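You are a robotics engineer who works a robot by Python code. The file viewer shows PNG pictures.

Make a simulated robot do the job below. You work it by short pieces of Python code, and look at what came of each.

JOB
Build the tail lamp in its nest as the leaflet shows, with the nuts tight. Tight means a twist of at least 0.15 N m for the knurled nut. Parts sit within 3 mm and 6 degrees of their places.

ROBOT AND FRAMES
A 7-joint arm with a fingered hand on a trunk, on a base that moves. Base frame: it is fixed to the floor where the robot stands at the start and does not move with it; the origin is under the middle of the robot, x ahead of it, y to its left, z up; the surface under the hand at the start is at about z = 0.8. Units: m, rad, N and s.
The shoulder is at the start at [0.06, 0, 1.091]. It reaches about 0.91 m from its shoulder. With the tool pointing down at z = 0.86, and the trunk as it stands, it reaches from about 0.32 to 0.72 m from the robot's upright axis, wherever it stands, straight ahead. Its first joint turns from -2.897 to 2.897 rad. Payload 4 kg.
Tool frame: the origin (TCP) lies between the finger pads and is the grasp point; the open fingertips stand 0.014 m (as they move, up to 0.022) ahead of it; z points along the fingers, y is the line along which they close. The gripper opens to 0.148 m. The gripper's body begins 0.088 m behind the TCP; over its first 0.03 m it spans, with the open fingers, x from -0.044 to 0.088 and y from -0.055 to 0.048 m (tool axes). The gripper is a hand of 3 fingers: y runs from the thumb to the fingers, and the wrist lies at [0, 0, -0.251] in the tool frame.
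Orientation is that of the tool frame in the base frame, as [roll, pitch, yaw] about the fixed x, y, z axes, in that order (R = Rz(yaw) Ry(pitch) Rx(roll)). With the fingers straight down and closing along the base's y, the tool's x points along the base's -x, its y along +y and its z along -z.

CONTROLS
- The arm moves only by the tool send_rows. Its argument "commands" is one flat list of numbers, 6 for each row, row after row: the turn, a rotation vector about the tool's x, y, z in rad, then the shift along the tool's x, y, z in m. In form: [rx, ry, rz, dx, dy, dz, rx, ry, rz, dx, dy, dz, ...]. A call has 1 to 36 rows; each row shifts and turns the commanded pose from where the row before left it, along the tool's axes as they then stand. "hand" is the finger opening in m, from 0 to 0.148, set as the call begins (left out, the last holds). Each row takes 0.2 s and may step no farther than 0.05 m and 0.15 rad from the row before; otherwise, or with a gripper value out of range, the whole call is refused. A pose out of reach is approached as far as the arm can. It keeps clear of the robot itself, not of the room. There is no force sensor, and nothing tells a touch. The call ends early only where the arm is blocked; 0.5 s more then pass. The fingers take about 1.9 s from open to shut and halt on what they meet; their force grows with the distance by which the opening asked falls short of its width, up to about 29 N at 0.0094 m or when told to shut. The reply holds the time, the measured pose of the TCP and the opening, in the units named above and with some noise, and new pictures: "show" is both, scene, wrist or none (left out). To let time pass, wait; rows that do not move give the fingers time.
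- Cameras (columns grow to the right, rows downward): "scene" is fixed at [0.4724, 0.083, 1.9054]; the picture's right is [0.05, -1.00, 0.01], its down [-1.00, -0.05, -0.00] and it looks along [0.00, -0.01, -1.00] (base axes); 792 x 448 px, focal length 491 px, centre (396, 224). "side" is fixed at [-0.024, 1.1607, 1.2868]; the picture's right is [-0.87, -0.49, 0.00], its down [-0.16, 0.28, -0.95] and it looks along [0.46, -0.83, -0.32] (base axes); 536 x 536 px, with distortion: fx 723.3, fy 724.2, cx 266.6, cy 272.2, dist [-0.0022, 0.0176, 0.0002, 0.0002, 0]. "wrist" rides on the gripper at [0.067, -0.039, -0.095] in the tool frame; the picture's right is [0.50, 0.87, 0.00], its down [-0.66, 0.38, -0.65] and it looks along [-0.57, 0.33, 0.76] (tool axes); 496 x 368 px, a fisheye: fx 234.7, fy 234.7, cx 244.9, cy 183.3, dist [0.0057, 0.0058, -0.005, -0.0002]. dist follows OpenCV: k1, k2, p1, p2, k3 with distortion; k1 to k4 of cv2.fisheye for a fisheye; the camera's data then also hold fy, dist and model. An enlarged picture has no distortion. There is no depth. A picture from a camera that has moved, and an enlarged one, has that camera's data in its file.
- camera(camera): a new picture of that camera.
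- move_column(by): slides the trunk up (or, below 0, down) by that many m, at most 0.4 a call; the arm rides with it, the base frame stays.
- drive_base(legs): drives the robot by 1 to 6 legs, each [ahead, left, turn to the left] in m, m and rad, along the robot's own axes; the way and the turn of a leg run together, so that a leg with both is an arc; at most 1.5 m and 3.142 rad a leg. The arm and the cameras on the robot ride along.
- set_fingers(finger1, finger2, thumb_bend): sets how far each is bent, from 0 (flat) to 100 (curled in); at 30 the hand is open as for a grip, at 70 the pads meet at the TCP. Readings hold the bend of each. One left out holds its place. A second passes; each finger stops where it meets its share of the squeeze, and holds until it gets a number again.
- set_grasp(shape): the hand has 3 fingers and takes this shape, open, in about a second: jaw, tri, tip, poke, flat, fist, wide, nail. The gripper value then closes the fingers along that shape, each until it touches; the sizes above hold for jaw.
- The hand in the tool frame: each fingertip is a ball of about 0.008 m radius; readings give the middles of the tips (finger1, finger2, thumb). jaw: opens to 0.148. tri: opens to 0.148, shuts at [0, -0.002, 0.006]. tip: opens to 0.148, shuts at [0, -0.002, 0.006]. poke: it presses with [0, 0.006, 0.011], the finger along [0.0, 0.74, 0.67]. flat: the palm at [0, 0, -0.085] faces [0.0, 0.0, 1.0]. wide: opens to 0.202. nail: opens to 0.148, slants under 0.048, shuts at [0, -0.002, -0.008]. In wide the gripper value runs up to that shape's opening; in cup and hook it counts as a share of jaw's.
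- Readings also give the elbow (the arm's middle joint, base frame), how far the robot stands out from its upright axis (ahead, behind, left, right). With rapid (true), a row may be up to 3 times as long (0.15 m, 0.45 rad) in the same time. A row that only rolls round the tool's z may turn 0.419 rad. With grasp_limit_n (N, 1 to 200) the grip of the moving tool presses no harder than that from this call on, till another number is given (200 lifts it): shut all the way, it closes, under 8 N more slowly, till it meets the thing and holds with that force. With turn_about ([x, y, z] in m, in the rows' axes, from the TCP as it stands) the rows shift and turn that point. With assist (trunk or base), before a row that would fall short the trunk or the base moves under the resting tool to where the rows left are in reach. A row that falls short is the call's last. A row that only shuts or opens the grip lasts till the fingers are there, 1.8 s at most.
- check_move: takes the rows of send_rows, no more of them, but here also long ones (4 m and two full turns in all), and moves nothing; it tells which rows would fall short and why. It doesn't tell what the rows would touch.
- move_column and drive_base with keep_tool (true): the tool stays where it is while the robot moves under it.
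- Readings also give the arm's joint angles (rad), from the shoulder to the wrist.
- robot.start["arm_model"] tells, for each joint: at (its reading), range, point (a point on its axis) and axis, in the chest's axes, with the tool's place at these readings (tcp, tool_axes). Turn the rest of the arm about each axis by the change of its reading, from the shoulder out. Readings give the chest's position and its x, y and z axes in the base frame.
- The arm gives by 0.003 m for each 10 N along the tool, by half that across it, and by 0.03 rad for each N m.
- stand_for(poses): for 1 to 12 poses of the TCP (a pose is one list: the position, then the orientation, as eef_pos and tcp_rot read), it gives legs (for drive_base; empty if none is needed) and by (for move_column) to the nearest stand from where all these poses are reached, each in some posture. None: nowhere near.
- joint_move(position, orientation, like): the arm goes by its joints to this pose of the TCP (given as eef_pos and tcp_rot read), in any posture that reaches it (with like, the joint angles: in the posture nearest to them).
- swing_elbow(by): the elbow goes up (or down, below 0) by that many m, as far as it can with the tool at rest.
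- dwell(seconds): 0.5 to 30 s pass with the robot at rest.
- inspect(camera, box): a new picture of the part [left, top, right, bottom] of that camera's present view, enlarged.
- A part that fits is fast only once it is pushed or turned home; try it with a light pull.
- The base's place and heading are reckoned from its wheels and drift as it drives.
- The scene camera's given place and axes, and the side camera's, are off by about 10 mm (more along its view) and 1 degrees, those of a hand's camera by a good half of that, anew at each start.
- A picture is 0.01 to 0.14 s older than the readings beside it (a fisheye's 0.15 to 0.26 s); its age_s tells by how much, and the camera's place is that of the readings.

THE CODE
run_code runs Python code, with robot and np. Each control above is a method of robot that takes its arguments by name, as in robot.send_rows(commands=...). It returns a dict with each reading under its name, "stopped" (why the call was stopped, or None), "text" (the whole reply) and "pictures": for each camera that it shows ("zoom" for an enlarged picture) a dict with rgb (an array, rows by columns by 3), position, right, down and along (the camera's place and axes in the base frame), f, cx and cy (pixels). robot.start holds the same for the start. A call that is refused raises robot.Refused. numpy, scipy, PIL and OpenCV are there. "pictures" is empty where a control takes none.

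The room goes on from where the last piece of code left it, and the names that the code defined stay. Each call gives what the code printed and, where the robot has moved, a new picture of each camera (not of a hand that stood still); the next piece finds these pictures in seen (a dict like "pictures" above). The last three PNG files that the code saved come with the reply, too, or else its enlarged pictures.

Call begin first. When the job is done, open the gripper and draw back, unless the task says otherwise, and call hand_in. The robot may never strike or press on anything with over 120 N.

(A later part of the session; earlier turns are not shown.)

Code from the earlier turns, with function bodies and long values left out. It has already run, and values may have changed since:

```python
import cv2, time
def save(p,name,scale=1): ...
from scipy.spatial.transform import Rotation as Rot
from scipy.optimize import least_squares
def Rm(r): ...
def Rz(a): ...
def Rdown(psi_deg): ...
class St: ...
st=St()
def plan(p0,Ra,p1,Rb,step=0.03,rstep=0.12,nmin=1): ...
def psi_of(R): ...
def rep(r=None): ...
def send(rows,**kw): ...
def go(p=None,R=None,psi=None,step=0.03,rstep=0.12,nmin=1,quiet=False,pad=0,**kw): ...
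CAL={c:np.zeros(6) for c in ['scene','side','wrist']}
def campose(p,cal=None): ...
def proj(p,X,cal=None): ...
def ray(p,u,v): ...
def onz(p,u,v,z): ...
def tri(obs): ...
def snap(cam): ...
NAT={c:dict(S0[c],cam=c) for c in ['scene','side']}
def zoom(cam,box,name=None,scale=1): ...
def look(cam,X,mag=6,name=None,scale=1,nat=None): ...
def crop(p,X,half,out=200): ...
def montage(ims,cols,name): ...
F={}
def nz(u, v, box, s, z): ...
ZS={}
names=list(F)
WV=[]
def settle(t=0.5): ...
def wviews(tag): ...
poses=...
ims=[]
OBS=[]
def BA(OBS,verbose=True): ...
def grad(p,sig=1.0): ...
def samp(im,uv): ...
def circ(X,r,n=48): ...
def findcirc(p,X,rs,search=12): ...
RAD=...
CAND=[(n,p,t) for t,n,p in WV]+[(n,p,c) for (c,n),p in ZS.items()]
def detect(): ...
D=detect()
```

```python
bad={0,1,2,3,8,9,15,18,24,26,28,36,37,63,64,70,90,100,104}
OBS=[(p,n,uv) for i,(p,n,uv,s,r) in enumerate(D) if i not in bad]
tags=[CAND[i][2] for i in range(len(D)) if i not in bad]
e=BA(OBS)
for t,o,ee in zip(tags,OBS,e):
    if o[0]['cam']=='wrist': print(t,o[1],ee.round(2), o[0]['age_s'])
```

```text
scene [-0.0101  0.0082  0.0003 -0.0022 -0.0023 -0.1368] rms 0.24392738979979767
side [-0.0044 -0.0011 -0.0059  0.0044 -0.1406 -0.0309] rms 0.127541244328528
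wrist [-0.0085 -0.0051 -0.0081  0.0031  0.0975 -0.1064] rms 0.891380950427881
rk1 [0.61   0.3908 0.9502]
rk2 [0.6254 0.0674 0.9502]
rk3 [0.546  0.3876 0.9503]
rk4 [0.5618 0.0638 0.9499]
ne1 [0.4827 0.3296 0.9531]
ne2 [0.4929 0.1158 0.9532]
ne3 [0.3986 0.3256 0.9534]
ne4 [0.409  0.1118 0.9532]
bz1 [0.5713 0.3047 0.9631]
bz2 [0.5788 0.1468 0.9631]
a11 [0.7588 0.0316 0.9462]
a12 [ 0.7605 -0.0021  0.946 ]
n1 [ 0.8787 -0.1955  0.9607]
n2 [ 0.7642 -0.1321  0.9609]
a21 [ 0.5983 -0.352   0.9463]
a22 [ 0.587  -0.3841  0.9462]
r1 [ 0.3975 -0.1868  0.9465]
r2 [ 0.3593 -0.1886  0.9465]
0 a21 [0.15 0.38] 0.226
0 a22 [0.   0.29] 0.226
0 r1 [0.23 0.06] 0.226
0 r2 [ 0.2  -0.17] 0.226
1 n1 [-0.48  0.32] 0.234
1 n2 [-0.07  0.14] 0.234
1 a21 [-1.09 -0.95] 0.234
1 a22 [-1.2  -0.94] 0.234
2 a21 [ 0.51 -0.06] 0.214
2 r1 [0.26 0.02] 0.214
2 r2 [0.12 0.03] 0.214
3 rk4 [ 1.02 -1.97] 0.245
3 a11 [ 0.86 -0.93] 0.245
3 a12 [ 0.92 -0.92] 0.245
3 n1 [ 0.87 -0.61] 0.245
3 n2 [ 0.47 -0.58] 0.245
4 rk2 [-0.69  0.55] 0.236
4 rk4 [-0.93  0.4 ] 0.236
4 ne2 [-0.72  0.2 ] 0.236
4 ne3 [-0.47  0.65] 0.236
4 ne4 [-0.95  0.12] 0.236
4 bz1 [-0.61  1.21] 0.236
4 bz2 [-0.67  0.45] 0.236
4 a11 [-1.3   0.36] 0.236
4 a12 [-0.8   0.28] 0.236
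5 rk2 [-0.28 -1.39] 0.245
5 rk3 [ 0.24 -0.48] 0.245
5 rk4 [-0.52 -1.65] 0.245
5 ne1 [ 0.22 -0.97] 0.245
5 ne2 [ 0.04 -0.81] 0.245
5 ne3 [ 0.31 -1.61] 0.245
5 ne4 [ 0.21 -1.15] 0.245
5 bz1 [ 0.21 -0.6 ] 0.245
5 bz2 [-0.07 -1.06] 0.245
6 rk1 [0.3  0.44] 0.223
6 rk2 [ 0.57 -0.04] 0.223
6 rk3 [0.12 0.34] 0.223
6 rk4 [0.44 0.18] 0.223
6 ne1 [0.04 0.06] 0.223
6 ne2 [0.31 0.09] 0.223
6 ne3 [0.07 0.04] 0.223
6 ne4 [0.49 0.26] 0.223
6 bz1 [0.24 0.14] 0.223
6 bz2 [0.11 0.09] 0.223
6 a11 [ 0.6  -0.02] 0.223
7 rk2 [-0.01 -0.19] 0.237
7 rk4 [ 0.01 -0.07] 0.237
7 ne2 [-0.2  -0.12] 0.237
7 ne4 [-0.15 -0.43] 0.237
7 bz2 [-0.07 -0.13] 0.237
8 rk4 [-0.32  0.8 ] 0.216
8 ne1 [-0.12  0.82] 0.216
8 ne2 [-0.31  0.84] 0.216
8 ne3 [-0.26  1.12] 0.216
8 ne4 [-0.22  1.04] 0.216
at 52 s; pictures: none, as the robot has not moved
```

```python
dz=F['r1'][2]-0.8015
for n in names: F[n]=F[n]-[0,0,dz]
for c,p in [('scene',NAT['scene']),('side',NAT['side']),('wrist',WV[0][2])]:
    campose(p); CAL[c][3:]-=p['_R'].T@np.array([0,0,dz])
print(CAL)
def Rt(ax,deg,psi): return Rot.from_rotvec(np.array(ax,float)*np.radians(deg)).as_matrix()@Rdown(psi)
n0=len(WV)
go([0.48,0.20,0.96],psi=-120)
for i,(pp,RR) in enumerate([([0.48,0.20,0.96],Rt([1,0,0],30,-90)),([0.48,0.24,0.96],Rt([1,0,0],-30,-60)),([0.52,0.18,0.96],Rt([0,1,0],-35,-30)),([0.44,0.18,0.97],Rt([0,1,0],20,-30)),([0.48,0.16,0.96],Rt([1,0,0],30,0)),([0.48,0.16,0.96],Rt([1,0,0],-30,0))]):
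    go(pp,R=RR); wviews(10+i)
go([0.48,0.12,0.97],psi=0)
CAND=[(n,p,t) for t,n,p in WV[n0:]]
D2=detect()
```

```text
{'scene': array([-0.0101,  0.0082,  0.0003, -0.004 , -0.0019,  0.0082]), 'side': array([-0.0044, -0.0011, -0.0059,  0.0044, -0.0033,  0.0156]), 'wrist': array([-0.0085, -0.0051, -0.0081,  0.0031,  0.0027,  0.0033])}
t 55.1 pos [0.4818 0.2005 0.9599] psi -119.78 err mm [ 1.8  0.5 -0.1] rot err deg [-0.2   0.22  0.22] w 0.1478 stop None
t 57.0 pos [0.4814 0.2009 0.96  ] psi -89.95 err mm [1.4 0.9 0. ] rot err deg [ 0.19 -0.03  0.05] w 0.1478 stop None
10 ['rk1', 'rk2', 'rk3', 'rk4', 'ne1', 'ne2', 'ne4', 'bz1', 'bz2', 'a11', 'a12']
t 60.0 pos [0.48   0.2416 0.9573] psi -63.79 err mm [ 0.   1.6 -2.7] rot err deg [-0.23 -0.3  -0.27] w 0.1478 stop None
11 ['rk2', 'rk4', 'ne2', 'ne4', 'bz1', 'bz2', 'a11']
t 62.7 pos [0.5213 0.181  0.9583] psi -25.08 err mm [ 1.3  1.  -1.7] rot err deg [0.02 0.04 0.24] w 0.1478 stop None
12 ['rk1', 'rk2', 'rk4', 'bz1', 'bz2', 'a11', 'a12']
t 65.4 pos [0.4405 0.18   0.9697] psi -28.66 err mm [ 0.5  0.  -0.3] rot err deg [ 0.04  0.13 -0.2 ] w 0.1478 stop None
13 ['rk1', 'rk2', 'rk3', 'rk4', 'ne1', 'ne2', 'ne3', 'ne4', 'bz1', 'bz2', 'a11', 'a12']
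t 68.1 pos [0.4821 0.1597 0.9593] psi 0.37 err mm [ 2.1 -0.3 -0.7] rot err deg [-0.17 -0.29  0.21] w 0.1478 stop None
14 ['rk1', 'rk2', 'rk3', 'rk4', 'ne1', 'ne2', 'ne3', 'bz1', 'bz2', 'a11']
t 71.0 pos [0.4804 0.1592 0.9602] psi -0.35 err mm [ 0.4 -0.8  0.2] rot err deg [-0.11 -0.34 -0.15] w 0.1478 stop None
15 ['rk1', 'rk2', 'rk3', 'rk4', 'ne1', 'ne2', 'ne3', 'ne4', 'bz1', 'bz2', 'a11', 'a12']
t 73.1 pos [0.4811 0.1201 0.9694] psi -0.15 err mm [ 1.1  0.1 -0.6] rot err deg [-0.38 -0.17 -0.15] w 0.1478 stop None
at 73 s; pictures: scene, wrist, side, a.png
```

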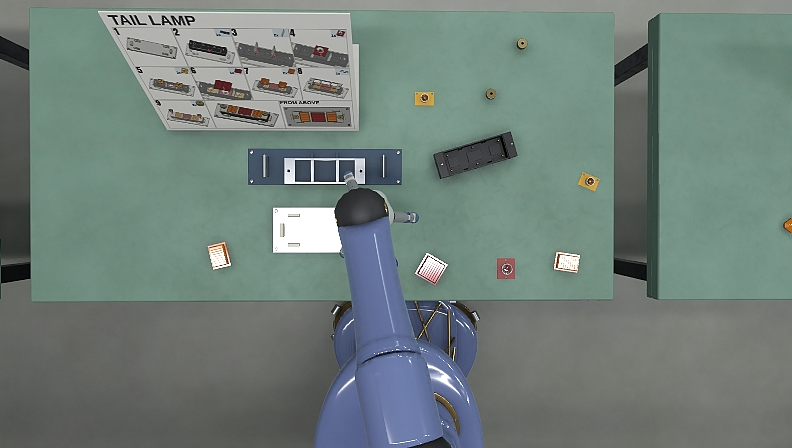

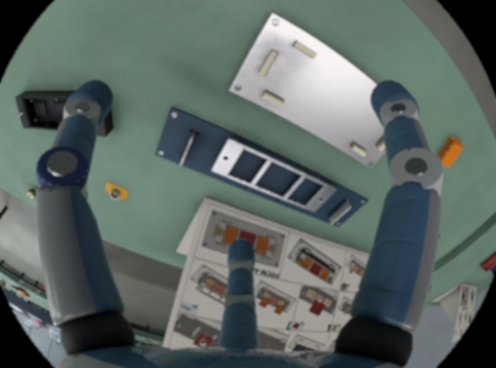

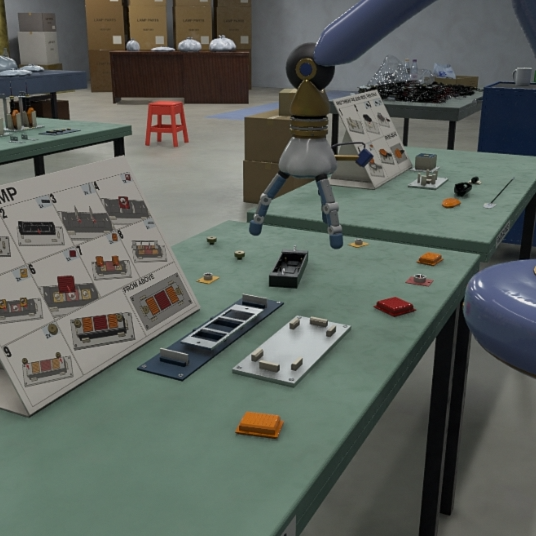

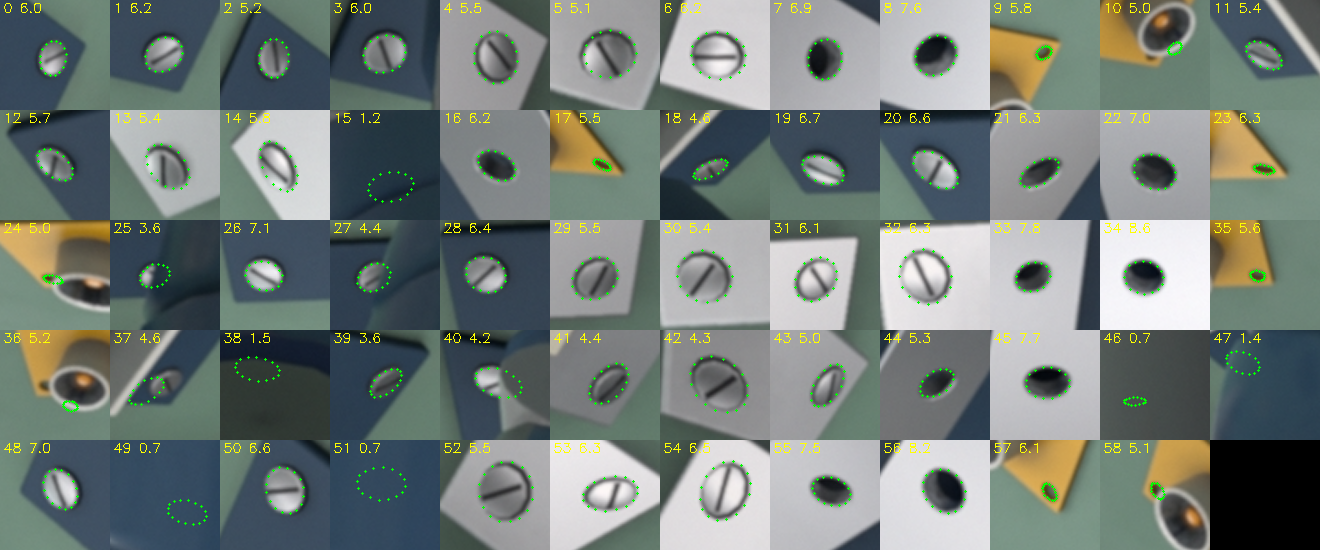

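```python
bad2={10,15,24,25,36,37,38,40,46,47,49,51}
for i,(p,n,uv,s,r) in enumerate(D2):
    if i not in bad2: OBS.append((p,n,uv)); tags.append(CAND[i][2])
ptags=sorted({t for t in tags if not isinstance(t,str)})
def perturbed(p,q):
    # q: rotation vector (world) about the TCP and shift
    campose(p); dR=Rot.from_rotvec(q[:3]).as_matrix(); c=p['tcp'][0]
    pp=dict(p); pp['_R']=dR@p['_R']; pp['position']=c+dR@(np.array(p['position'])-c)+q[3:]; return pp
def BA2():
    cams=['scene','side','wrist']; N=len(names)
    def unpack(x): return {c:x[6*i:6*i+6] for i,c in enumerate(cams)},{n:x[18+3*i:21+3*i] for i,n in enumerate(names)},{t:x[18+3*N+6*i:24+3*N+6*i] for i,t in enumerate(ptags)}
    def res(x,prior=True):
        cal,G,Q=unpack(x); out=[]
        for (p,n,uv),t in zip(OBS,tags):
            d=np.linalg.norm(G[n]-p['position'])
            pp=perturbed(p,Q[t]) if t in Q else p
            e=(proj(pp,G[n],cal)-uv)/p['f']*d*1000
            if prior: e=e/0.15; e=e/(1+(e@e)/4)**0.25
            out.append(e)
        if prior:
            out.append(x[:18]/np.array([.015,.015,.015,.01,.01,.015]*2+[.008]*3+[.005]*3))
            out.append(x[18+3*N:]/np.tile([.002]*3+[.0007]*3,len(ptags)))
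            zz=lambda ks: np.array([G[k][2] for k in ks])
            for ks in (['a11','a12','a21','a22','r1','r2'],['rk1','rk2','rk3','rk4'],['ne1','ne2','ne3','ne4'],['n1','n2']):
                z=zz(ks); out.append((z-z.mean())/0.0001)
        return np.concatenate(out)
    x0=np.concatenate([CAL[c] for c in cams]+[F[n] for n in names]+[np.zeros(6*len(ptags))])
    s=least_squares(res,x0,x_scale=0.01,max_nfev=15)
    cal,G,Q=unpack(s.x); CAL.update(cal); F.update(G)
    e=res(s.x,False).reshape(-1,2)
    for c in cams:
        m=[i for i,o in enumerate(OBS) if o[0]['cam']==c]; print(c,CAL[c],'rms',np.sqrt((e[m]**2).sum(1).mean()))
    for n in names: print(n,F[n])
    for t in ptags: print(t,[p for tt,n,p in WV if tt==t][0]['tcp'][0],np.degrees(Q[t][:3]).round(2),(Q[t][3:]*1000).round(2))
    return e,Q
t0=time.time(); e,Q=BA2(); print(time.time()-t0)
```

```text
scene [-0.0097  0.0082 -0.0005 -0.004  -0.0018  0.008 ] rms 0.09619796979120984
side [-0.0037 -0.0018 -0.0063  0.0051 -0.0024  0.0154] rms 0.11001975278000546
wrist [-0.0105 -0.0026 -0.009   0.0025  0.0022  0.0029] rms 0.12376216938243334
rk1 [0.61  0.391 0.805]
rk2 [0.6259 0.0671 0.8051]
rk3 [0.546  0.3878 0.805 ]
rk4 [0.5619 0.064  0.805 ]
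ne1 [0.4827 0.3297 0.8081]
ne2 [0.4932 0.1158 0.8081]
ne3 [0.3986 0.3256 0.8082]
ne4 [0.4092 0.1117 0.8082]
bz1 [0.5715 0.3047 0.8179]
bz2 [0.5793 0.1468 0.8178]
a11 [0.7591 0.0321 0.8016]
a12 [ 0.7608 -0.002   0.8016]
n1 [ 0.8793 -0.1953  0.8159]
n2 [ 0.7647 -0.132   0.8159]
a21 [ 0.599  -0.352   0.8016]
a22 [ 0.5876 -0.384   0.8016]
r1 [ 0.3979 -0.1869  0.8016]
r2 [ 0.3598 -0.1887  0.8016]
0 [ 0.4211 -0.2506  0.9295] [ 0.   -0.06  0.01] [0.31 0.17 0.52]
1 [ 0.5504 -0.2794  0.92  ] [ 0.06 -0.   -0.03] [-0.91 -0.51  0.38]
2 [ 0.4507 -0.1201  0.9288] [0.04 0.03 0.01] [ 0.35 -0.08 -0.11]
3 [ 0.6203 -0.081   0.9289] [0.06 0.03 0.09] [-0.33  0.58 -0.01]
4 [0.5013 0.0494 0.929 ] [ 0.06 -0.05 -0.04] [ 0.97 -0.67  0.07]
5 [0.4807 0.1696 0.9191] [-0.05 -0.14 -0.04] [-0.84 -0.79 -0.5 ]
6 [0.4595 0.2587 0.9273] [ 0.03 -0.01 -0.04] [ 0.66  0.6  -0.32]
7 [0.4802 0.2207 0.9288] [ 0.04 -0.05 -0.11] [ 0.07  0.   -0.33]
8 [0.4799 0.1993 0.9584] [-0.03  0.11 -0.05] [-0.85 -0.08  0.44]
10 [0.4815 0.2008 0.9599] [0.05 0.02 0.03] [-0.23  0.05  0.25]
11 [0.4801 0.2412 0.9574] [0.04 0.03 0.06] [-0.31 -0.06  0.3 ]
12 [0.5213 0.1809 0.9582] [0.03 0.06 0.02] [-0.43  0.36 -0.46]
13 [0.4407 0.1801 0.9696] [0.03 0.04 0.11] [-0.13  1.33 -0.29]
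14 [0.4821 0.1597 0.9592] [-0.05 -0.07  0.02] [ 0.33 -0.23 -0.14]
15 [0.4802 0.1594 0.96  ] [-0.04 -0.09  0.  ] [ 1.31 -0.66  0.26]
37.57205152511597
at 73 s; pictures: none, as the robot has not moved
```

```python
go([0.36,-0.36,1.05],psi=0)
def frame(x,y,yaw_deg,z=0):
    T=np.eye(4); T[:3,:3]=Rz(np.radians(yaw_deg)); T[:3,3]=[x,y,z]; return T
def W(T,P): return np.asarray(P,float)@T[:3,:3].T+T[:3,3]
def Lc(T,P): return (np.asarray(P,float)-T[:3,3])@T[:3,:3]
def rect(p,T,z,xr,yr,s=8,grid=5,gam=1.0):
    # plane z of frame T; picture right = +x local (mm), up = +y local
    xs=np.arange(xr[0],xr[1],1/s)+0.5/s; ys=np.arange(yr[1],yr[0],-1/s)-0.5/s
    X,Y=np.meshgrid(xs,ys); uv=(proj(p,W(T,np.stack([X/1000,Y/1000,0*X+z],-1)))-0.5).astype(np.float32)
    im=cv2.remap(p['rgb'],uv[...,0],uv[...,1],cv2.INTER_CUBIC)
    im=(255*(im/255.)**gam).astype(np.uint8)
    if grid:
        ov=im.copy()
        for x in range(int(np.ceil(xr[0]/grid))*grid,int(xr[1])+1,grid):
            u=int(round((x-xr[0])*s)); cv2.line(ov,(u,0),(u,im.shape[0]),(0,255,255) if x else (255,0,255),1)
        for y in range(int(np.ceil(yr[0]/grid))*grid,int(yr[1])+1,grid):
            v=int(round((yr[1]-y)*s)); cv2.line(ov,(0,v),(im.shape[1],v),(0,255,255) if y else (255,0,255),1)
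        im=cv2.addWeighted(ov,0.3,im,0.7,0)
        for x in range(int(np.ceil(xr[0]/10))*10,int(xr[1]),10): cv2.putText(im,str(x),(int((x-xr[0])*s)+2,12),0,0.4,(255,255,0),1)
        for y in range(int(np.ceil(yr[0]/10))*10,int(yr[1]),10): cv2.putText(im,str(y),(2,int((yr[1]-y)*s)-2),0,0.4,(255,255,0),1)
    return im
nc=np.mean([F['ne%d'%i] for i in (1,2,3,4)],0)
d=F['ne2']+F['ne4']-F['ne1']-F['ne3']; nyaw=np.degrees(np.arctan2(d[1],d[0])); print(nc,nyaw)
TN=frame(nc[0],nc[1],nyaw)
hs=zoom('scene',[405,115,537,190]); hd=zoom('side',[245,225,335,315],'c.png',2)
s1=onz(hs,357/1.6,470/1.6,0.838); s2=onz(hs,1024/1.6,274/1.6,0.838)
print(s1,s2,proj(hd,s1)*2,proj(hd,s2)*2)
c=(s1+s2)/2; TH=frame(c[0],c[1],np.degrees(np.arctan2(*(s2-s1)[1::-1])))
save(rect(hs,TH,0.824,(-100,100),(-40,40),7,gam=0.6),'a.png')
ns=look('scene',nc)
save(rect(ns,TN,0.815,(-120,120),(-55,55),6),'b.png')
```

```text
t 77.0 pos [ 0.3588 -0.3619  1.0516] psi -0.15 err mm [-1.2 -1.9  1.6] rot err deg [-0.26 -0.06 -0.15] w 0.1478 stop None
[0.4459 0.2207 0.8082] -87.17879053167485
[ 0.6011 -0.0282  0.838 ] [ 0.6532 -0.1772  0.838 ] [459.4985 510.0215] [595.9496 234.8944]
at 77 s; pictures: scene, wrist, side, c.png, a.png, b.png
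```

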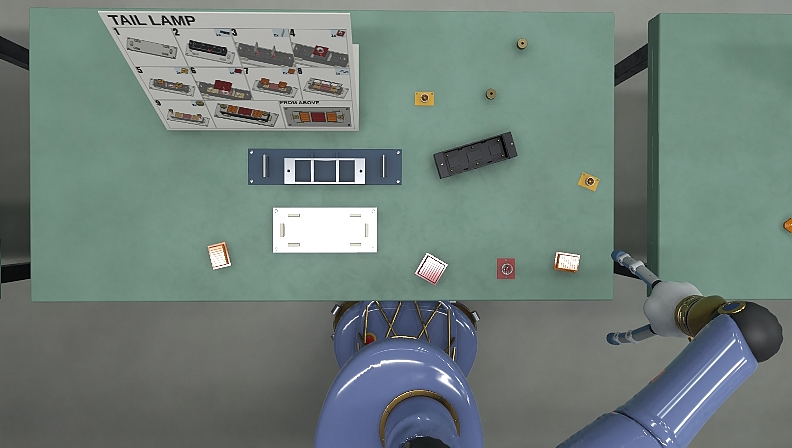

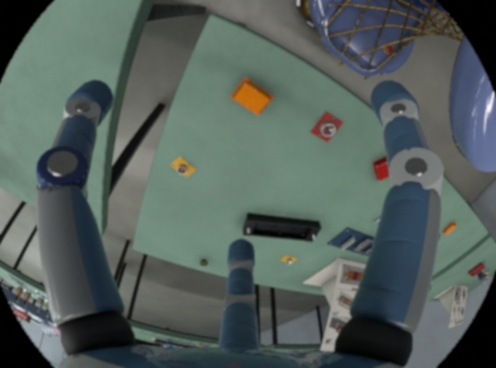

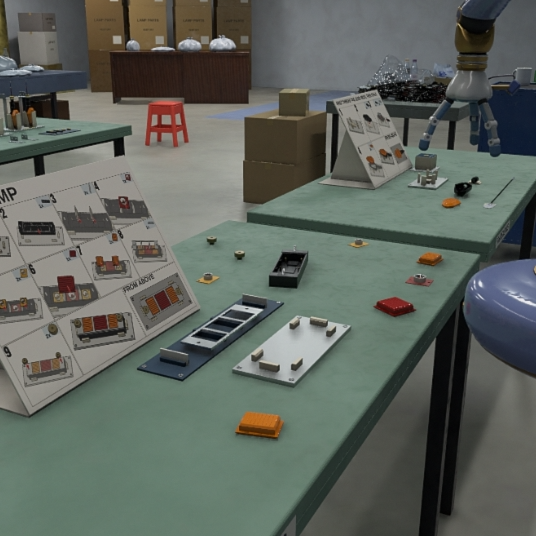

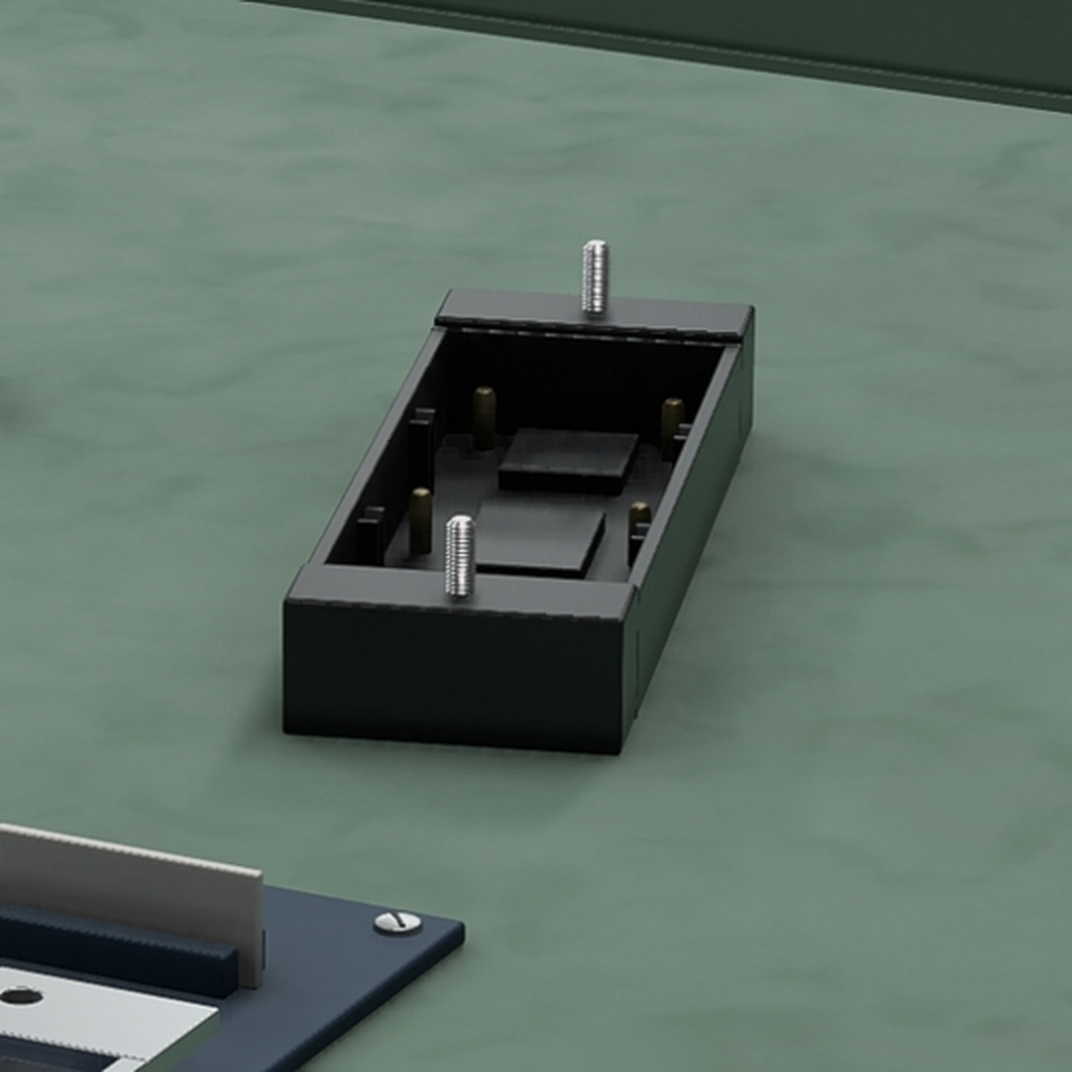

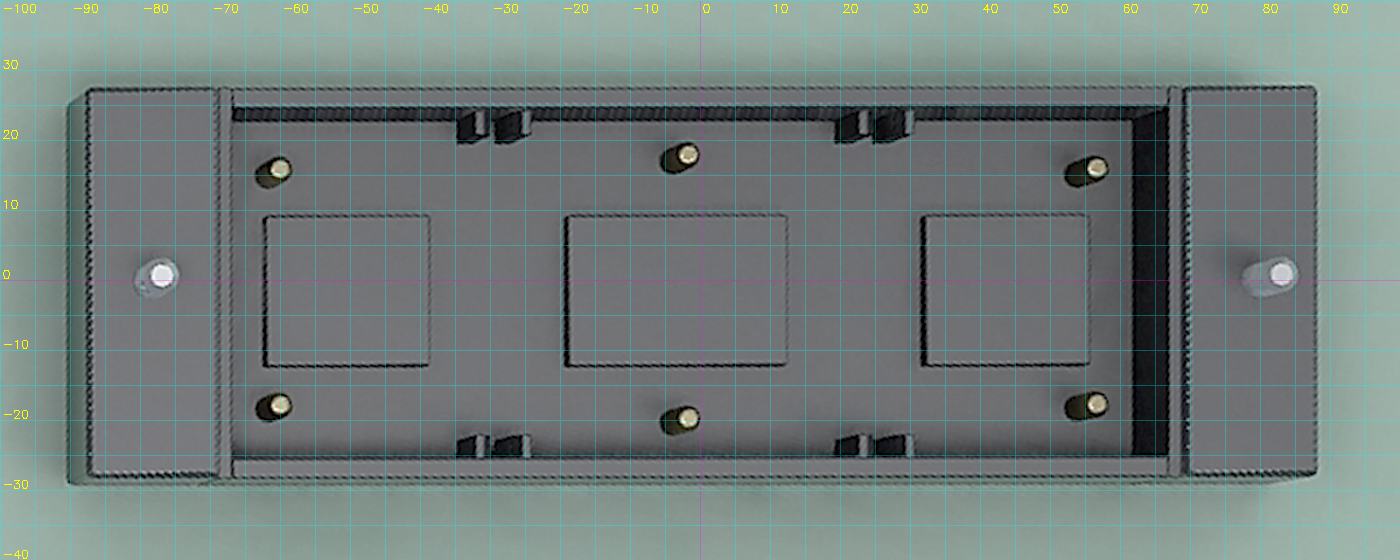

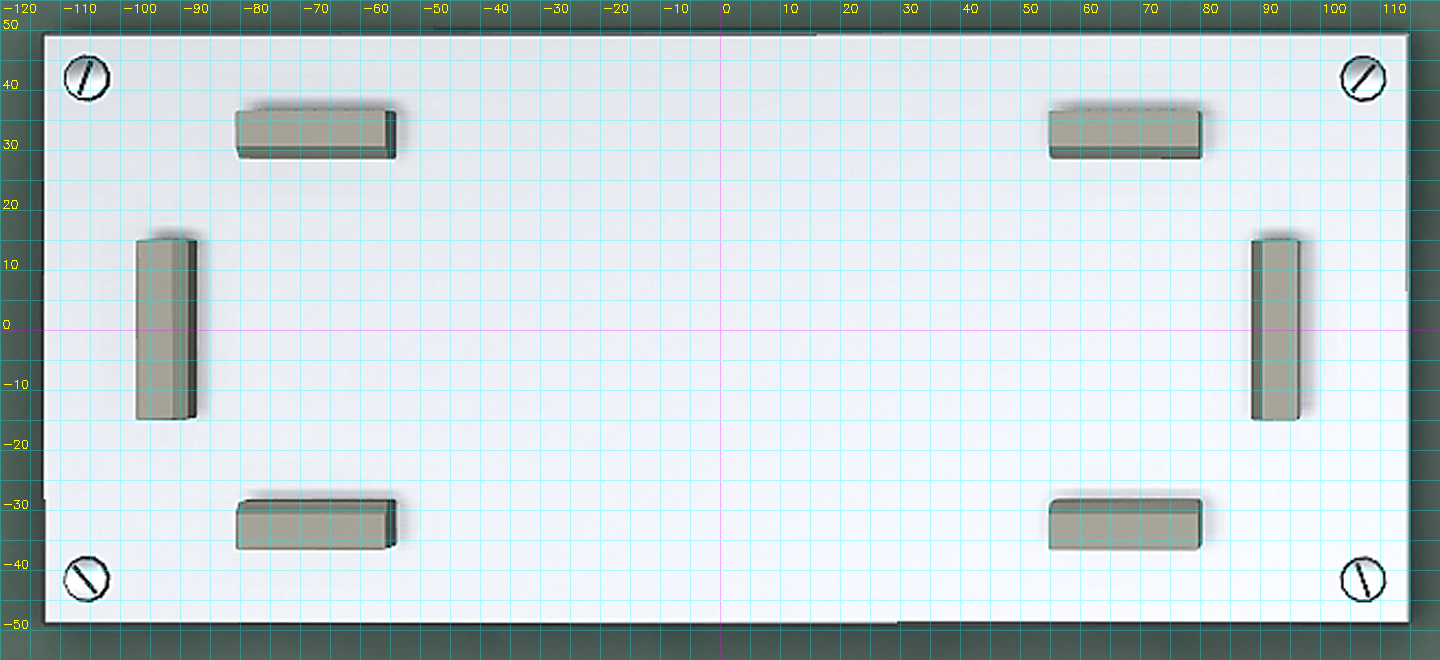

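```python
def pk(p,T,z,x,y): return (p,)+tuple(proj(p,W(T,[x/1000,y/1000,z])))
def t2(a,p,u,v,T,s=2): return Lc(T,tri([a,(p,u/s,v/s)]))*1000
for nm,(x,y),(u,v) in [('stud',(-76.9,.7),(460,518)),('stud',(83,.9),(596,242)),('pin',(56.7,16.1),(484,390)),('pin',(56.7,-17.7),(673,401)),('pin',(-1.7,18),(421,491)),('pin',(-1.7,-19.7),(640,505)),
   ('endtop',(-87.6,27.3),(285,601)),('endtop',(-87.6,-28),(625,621)),('pad',(55.7,9.4),(519,429)),('pad',(55.7,-12.1),(638,435)),('pad',(12.6,-12.1),(605,513)),('walltop',(67,25),(446,331)),('walltop',(67,-25.2),(728,346)),('rib',(30.5,20.7),(434,409)),('floor',(62,22.9),(443,434))]:
    print(nm,t2(pk(hs,TH,.824,x,y),hd,u,v,TH).round(1))
print('bottom',Lc(TH,onz(hd,142,733/2,0.8))*1000,Lc(TH,onz(hd,310,754/2,0.8))*1000)
rc=np.mean([F['rk%d'%i] for i in (1,2,3,4)],0); TR=frame(rc[0],rc[1],nyaw); print(rc,Lc(TN,rc))
rs=zoom('scene',[240,130,410,215])
save(rect(look('scene',(F['bz1']+F['bz2'])/2),TR,0.8179,(-100,100),(-45,45),7),'a.png')
dl=look('scene',W(TR,[-.133,0,.82])); dr=look('scene',W(TR,[.133,0,.82]))
save(np.hstack([rect(dl,TR,0.824,(-160,-105),(-35,35),11),rect(dr,TR,0.824,(105,160),(-35,35),11)]),'b.png')
sl=look('side',W(TR,[-.133,0,.815])); sr=look('side',W(TR,[.133,0,.815]))
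save(np.hstack([sl['rgb'][130:400,100:440],sr['rgb'][130:400,100:440]]),'c.png',2)
```

```text
stud [-78.7  -0.2 836.6]
stud [ 79.3  -0.  836.5]
pin [ 59.4  17.  813.9]
pin [ 59.4 -17.1 813.9]
pin [  0.4  18.9 814. ]
pin [  0.4 -19.2 814. ]
endtop [-87.5  27.3 823.5]
endtop [-87.5 -28.3 823.8]
pad [ 60.3  10.8 806.6]
pad [ 60.2 -10.9 806.9]
pad [ 16.5 -11.  806.7]
walltop [ 67.6  25.2 821.9]
walltop [ 67.5 -25.4 822.2]
rib [ 31.7  21.4 818.8]
floor [ 67.9  25.3 802.3]
bottom [-85.8612  27.485  800.    ] [-85.1991 -27.906  800.    ]
[0.5859 0.2275 0.805 ] [0.0001 0.1402 0.805 ]
at 77 s; pictures: a.png, b.png, c.png
```

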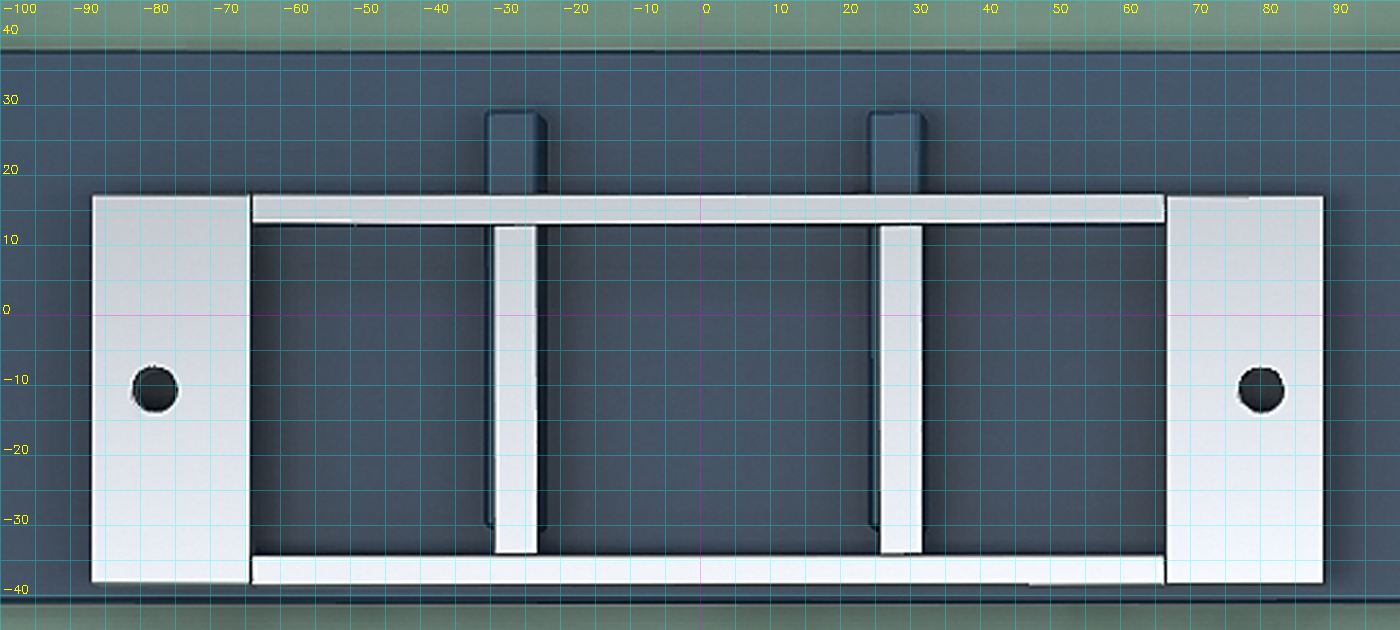

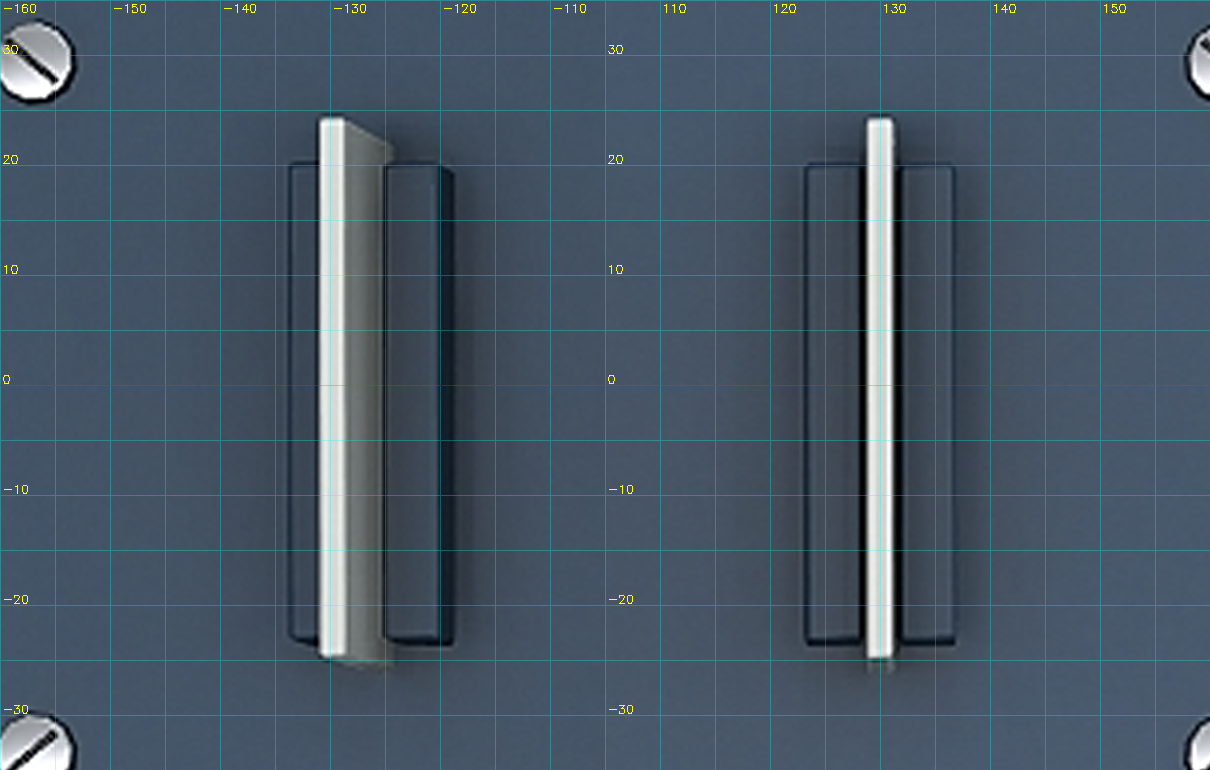

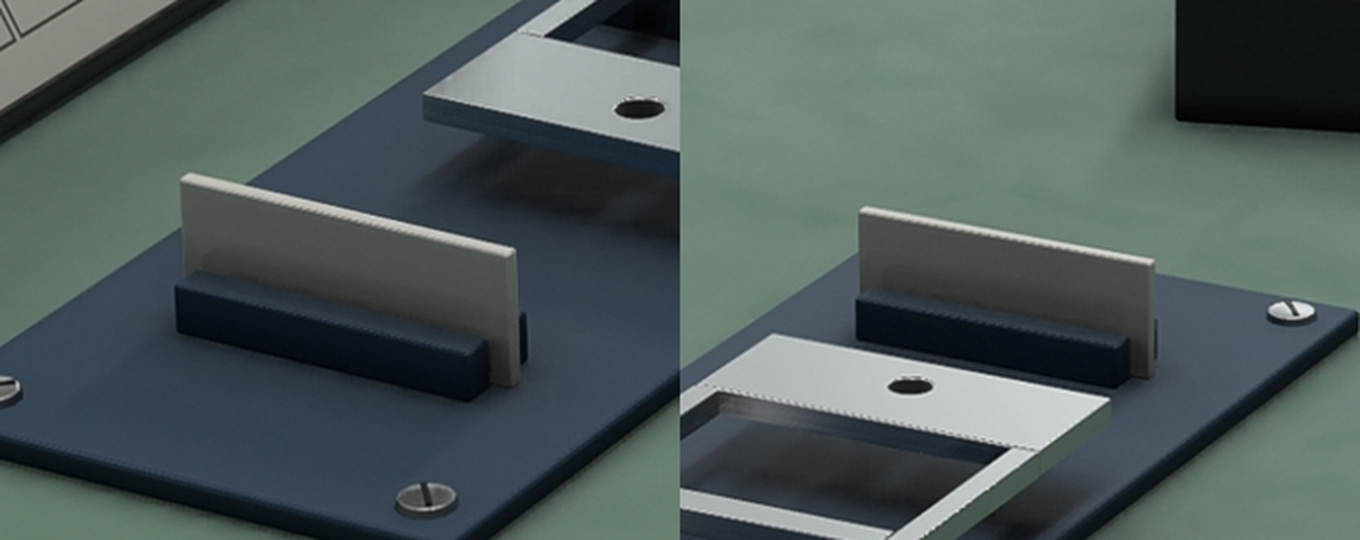

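```python
def yawof(a,b): d=b-a; return np.degrees(np.arctan2(d[1],d[0]))
m=(F['a11']+F['a12'])/2; TA1=frame(m[0],m[1],yawof(F['a11'],F['a12']))
m=(F['a21']+F['a22'])/2; TA2=frame(m[0],m[1],yawof(F['a21'],F['a22']))
m=(F['r1']+F['r2'])/2; TRB=frame(m[0],m[1],yawof(F['r1'],F['r2']))
PS={}
for n,T in dict(A1=TA1,A2=TA2,RB=TRB).items(): PS[n]=(look('scene',W(T,[0,0,.8])),look('side',W(T,[0,0,.8])))
save(np.hstack([rect(PS['A1'][0],TA1,.8016,(-25,25),(-35,15),9),rect(PS['A2'][0],TA2,.8016,(-25,25),(-35,15),9),rect(PS['RB'][0],TRB,.8016,(-25,25),(-25,25),9)]),'a.png')
# vertical planes facing the side camera
def vrect(p,X,xr,zr,s=8,grid=5,gam=1.0):
    o,_=campose(p); d=np.array(X)-o; d[2]=0; d/=np.linalg.norm(d); ex=np.cross(d,[0,0,1])
    T=np.eye(4); T[:3,:3]=np.array([ex,[0,0,1],np.cross(ex,[0,0,1])]).T; T[:3,3]=X
    return rect(p,T,0,xr,zr,s,grid,gam)
sn=look('side',F['n2'])
save(np.hstack([vrect(PS['A1'][1],W(TA1,[0,-.0115,.8]),(-20,20),(-10,25),11),vrect(PS['RB'][1],W(TRB,[0,0,.8]),(-20,20),(-10,25),11),vrect(sn,[*F['n2'][:2],.8],(-20,20),(-10,25),11)]),'b.png')
LP={}
ims=[]
for n,(u,v,yw) in dict(LA=(567,262,-95),LB=(219,256,12),LR=(431,268,-30)).items():
    X=onz(NAT['scene'],u,v,.805); T=frame(X[0],X[1],yw); LP[n]=T; PS[n]=(look('scene',X),look('side',X))
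    ims.append(rect(PS[n][0],T,.805,(-35,35),(-35,35),6.5))
save(np.hstack(ims),'c.png')
```

```text
at 77 s; pictures: a.png, b.png, c.png
```

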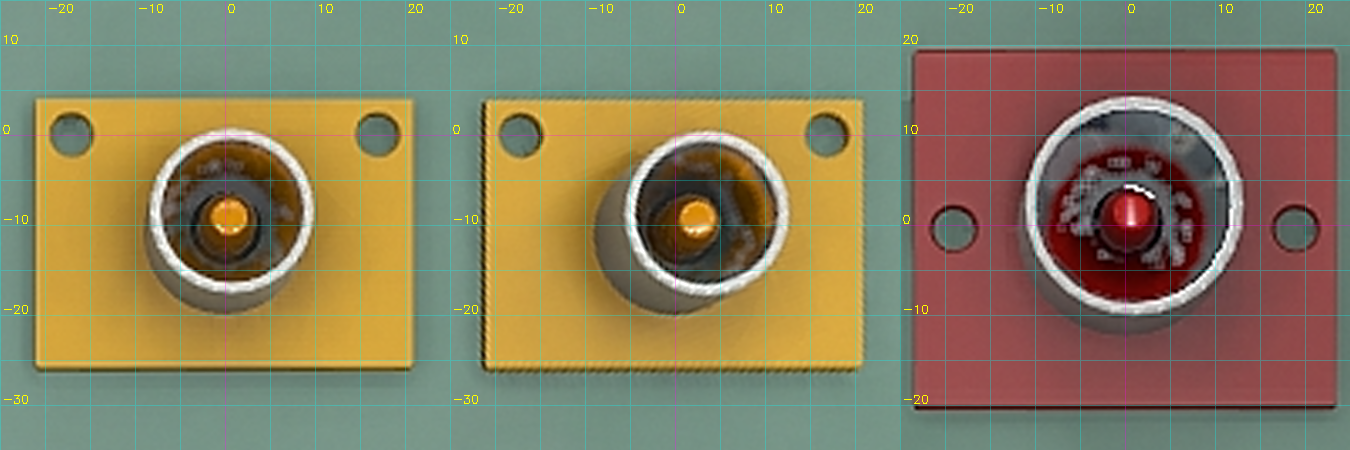

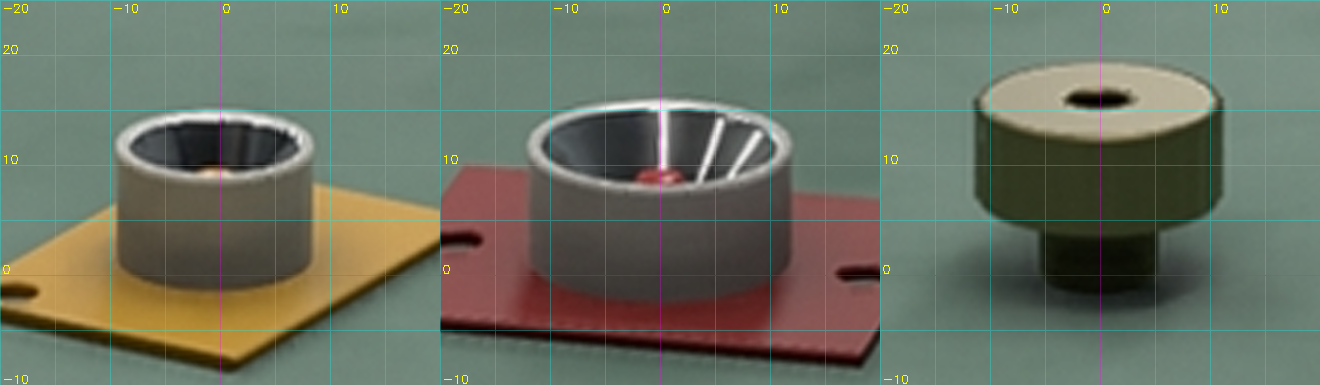

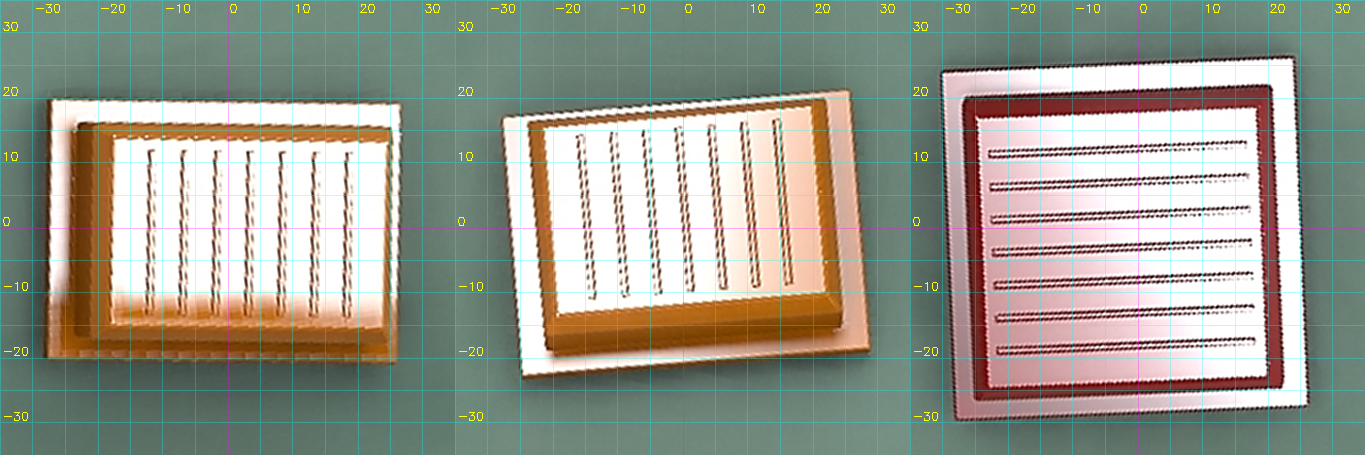

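```python
save(np.hstack([PS['LB'][1]['rgb'][150:400,100:440],PS['LR'][1]['rgb'][150:400,100:440]]),'a.png',2)
# place the hand so that the thumb is seen square on from the side camera
o,_=campose(NAT['side']); X=np.array([0.42,0.30,0.96]); d=X-o; az=np.degrees(np.arctan2(d[1],d[0])); print(az)
go([0.45,0.0,1.0],psi=0); go(X,psi=az+0)   # tool x points toward the camera
ims=[]
for shp in ['jaw','tip','nail']:
    robot.set_grasp(shape=shp)
    for w in [0.05,0.02]:
        r=go(hand=w,pad=3,quiet=True); print(shp,w,r['gripper_width'],r['bend'],r['fingertips'])
        c=np.array(r['eef_pos']); p=look('side',c+[0,0,0.02],5)
        im=vrect(p,c,(-55,55),(-20,60),4,grid=10)
        ims.append(im)
montage([ims[i] for i in (0,2,4,1,3,5)],3,'b.png')
```

```text
-62.43666207585762
t 80.0 pos [0.4474 0.0005 1.0011] psi -0.15 err mm [-2.6  0.5  1.1] rot err deg [-0.44 -0.17 -0.15] w 0.1478 stop None
t 82.7 pos [0.4205 0.3022 0.9582] psi -62.54 err mm [ 0.5  2.2 -1.8] rot err deg [-0.4  -0.1  -0.11] w 0.1478 stop None
jaw 0.05 0.0481 [57.0, 57.0, 57.0] [[0.0286, 0.0159, 0.0059], [-0.0284, 0.0173, 0.0061], [-0.0001, -0.0327, 0.0059]]
jaw 0.02 0.02 [65.0, 65.0, 65.0] [[0.0155, 0.0094, 0.0059], [-0.0147, 0.0088, 0.0064], [-0.0004, -0.0176, 0.0064]]
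tip 0.05 0.0504 [57.0, 57.0, 57.0] [[0.0283, 0.0164, 0.0052], [-0.0289, 0.0164, 0.0051], [0.0004, -0.0334, 0.0056]]
tip 0.02 0.019 [65.0, 65.0, 65.0] [[0.0148, 0.0086, 0.0057], [-0.0149, 0.0084, 0.0064], [0.0002, -0.0185, 0.0064]]
nail 0.05 0.0499 [60.0, 60.0, 48.0] [[0.0284, 0.017, -0.0071], [-0.028, 0.0154, -0.0069], [-0.0004, -0.0327, -0.0072]]
nail 0.02 0.02 [70.0, 71.0, 58.0] [[0.0159, 0.0084, -0.008], [-0.014, 0.0086, -0.0092], [0.0001, -0.0174, -0.0072]]
at 98 s; pictures: scene, wrist, side, a.png, b.png
```

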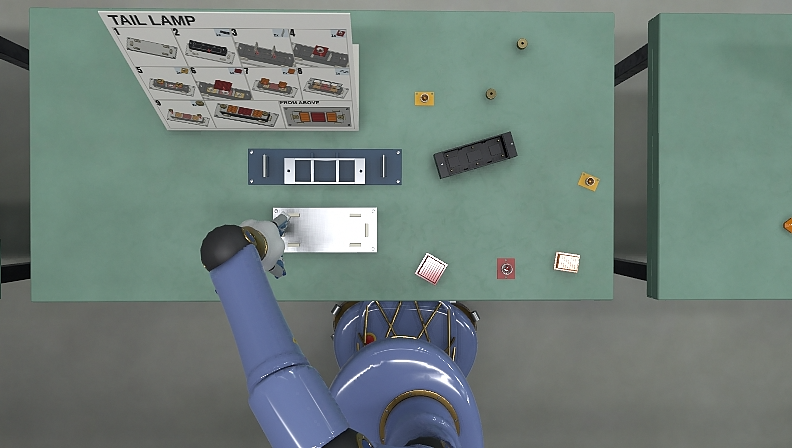

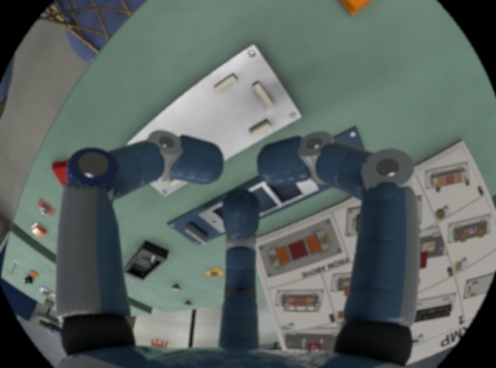

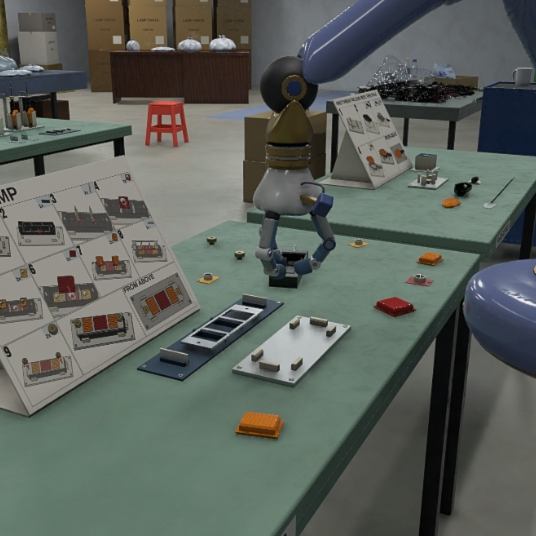

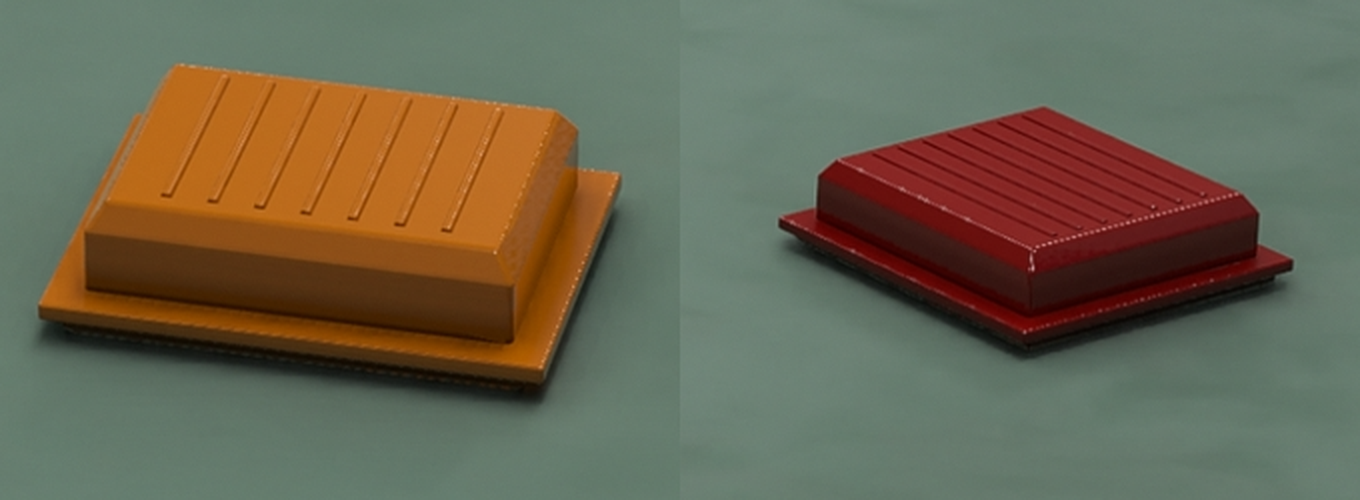

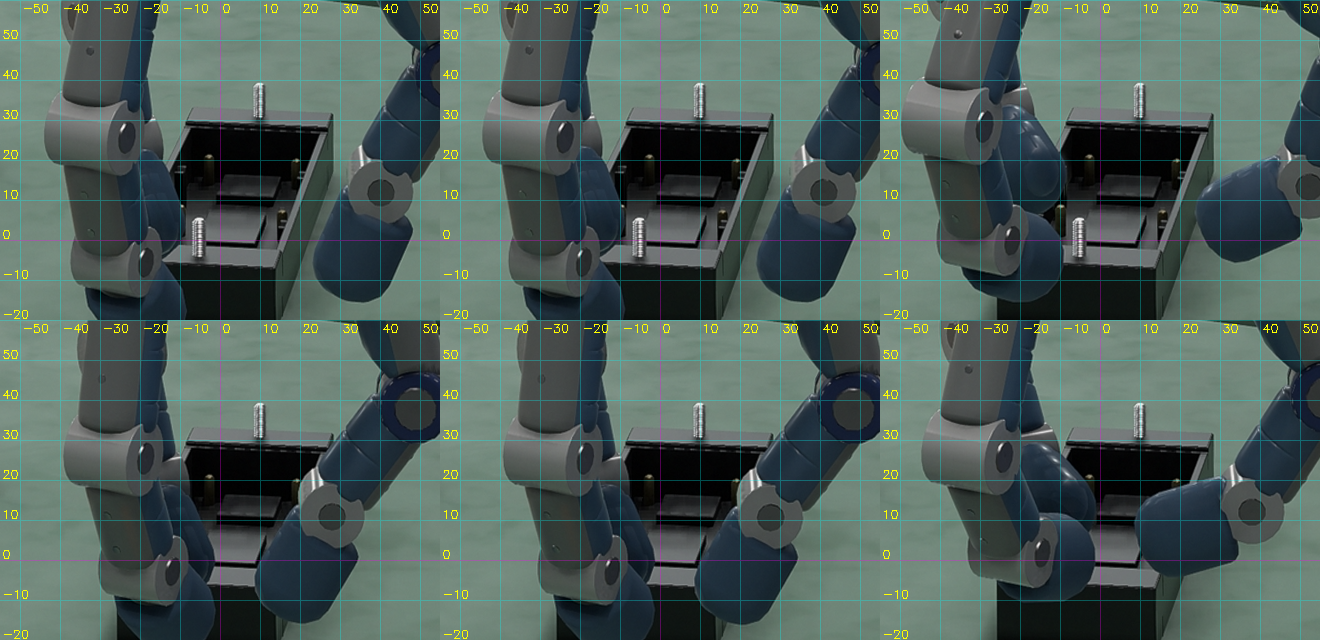

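```python
robot.set_grasp(shape='jaw'); st.r=robot.dwell(seconds=0.5)
go([0.42,0.32,0.95],psi=-200+0,hand=0.148) if False else None
go([0.42,0.32,0.95],psi=-140); settle()
pw=zoom('wrist',[100,100,400,368],'a.png',2)
ps=zoom('side',[380,230,536,480],'b.png',2)
pc=zoom('scene',[300,280,520,448],'c.png',1.5)
print('edge',onz(pc,100,55,0.8),onz(pc,700,55,0.8))
```

```text
t 102.7 pos [0.4209 0.3202 0.9488] psi -140.06 err mm [ 0.9  0.2 -1.2] rot err deg [-0.31 -0.04 -0.06] w 0.1479 stop None
edge [0.2858 0.2717 0.8   ] [ 0.3088 -0.232   0.8   ]
at 103 s; pictures: scene, wrist, side, a.png, b.png, c.png
```

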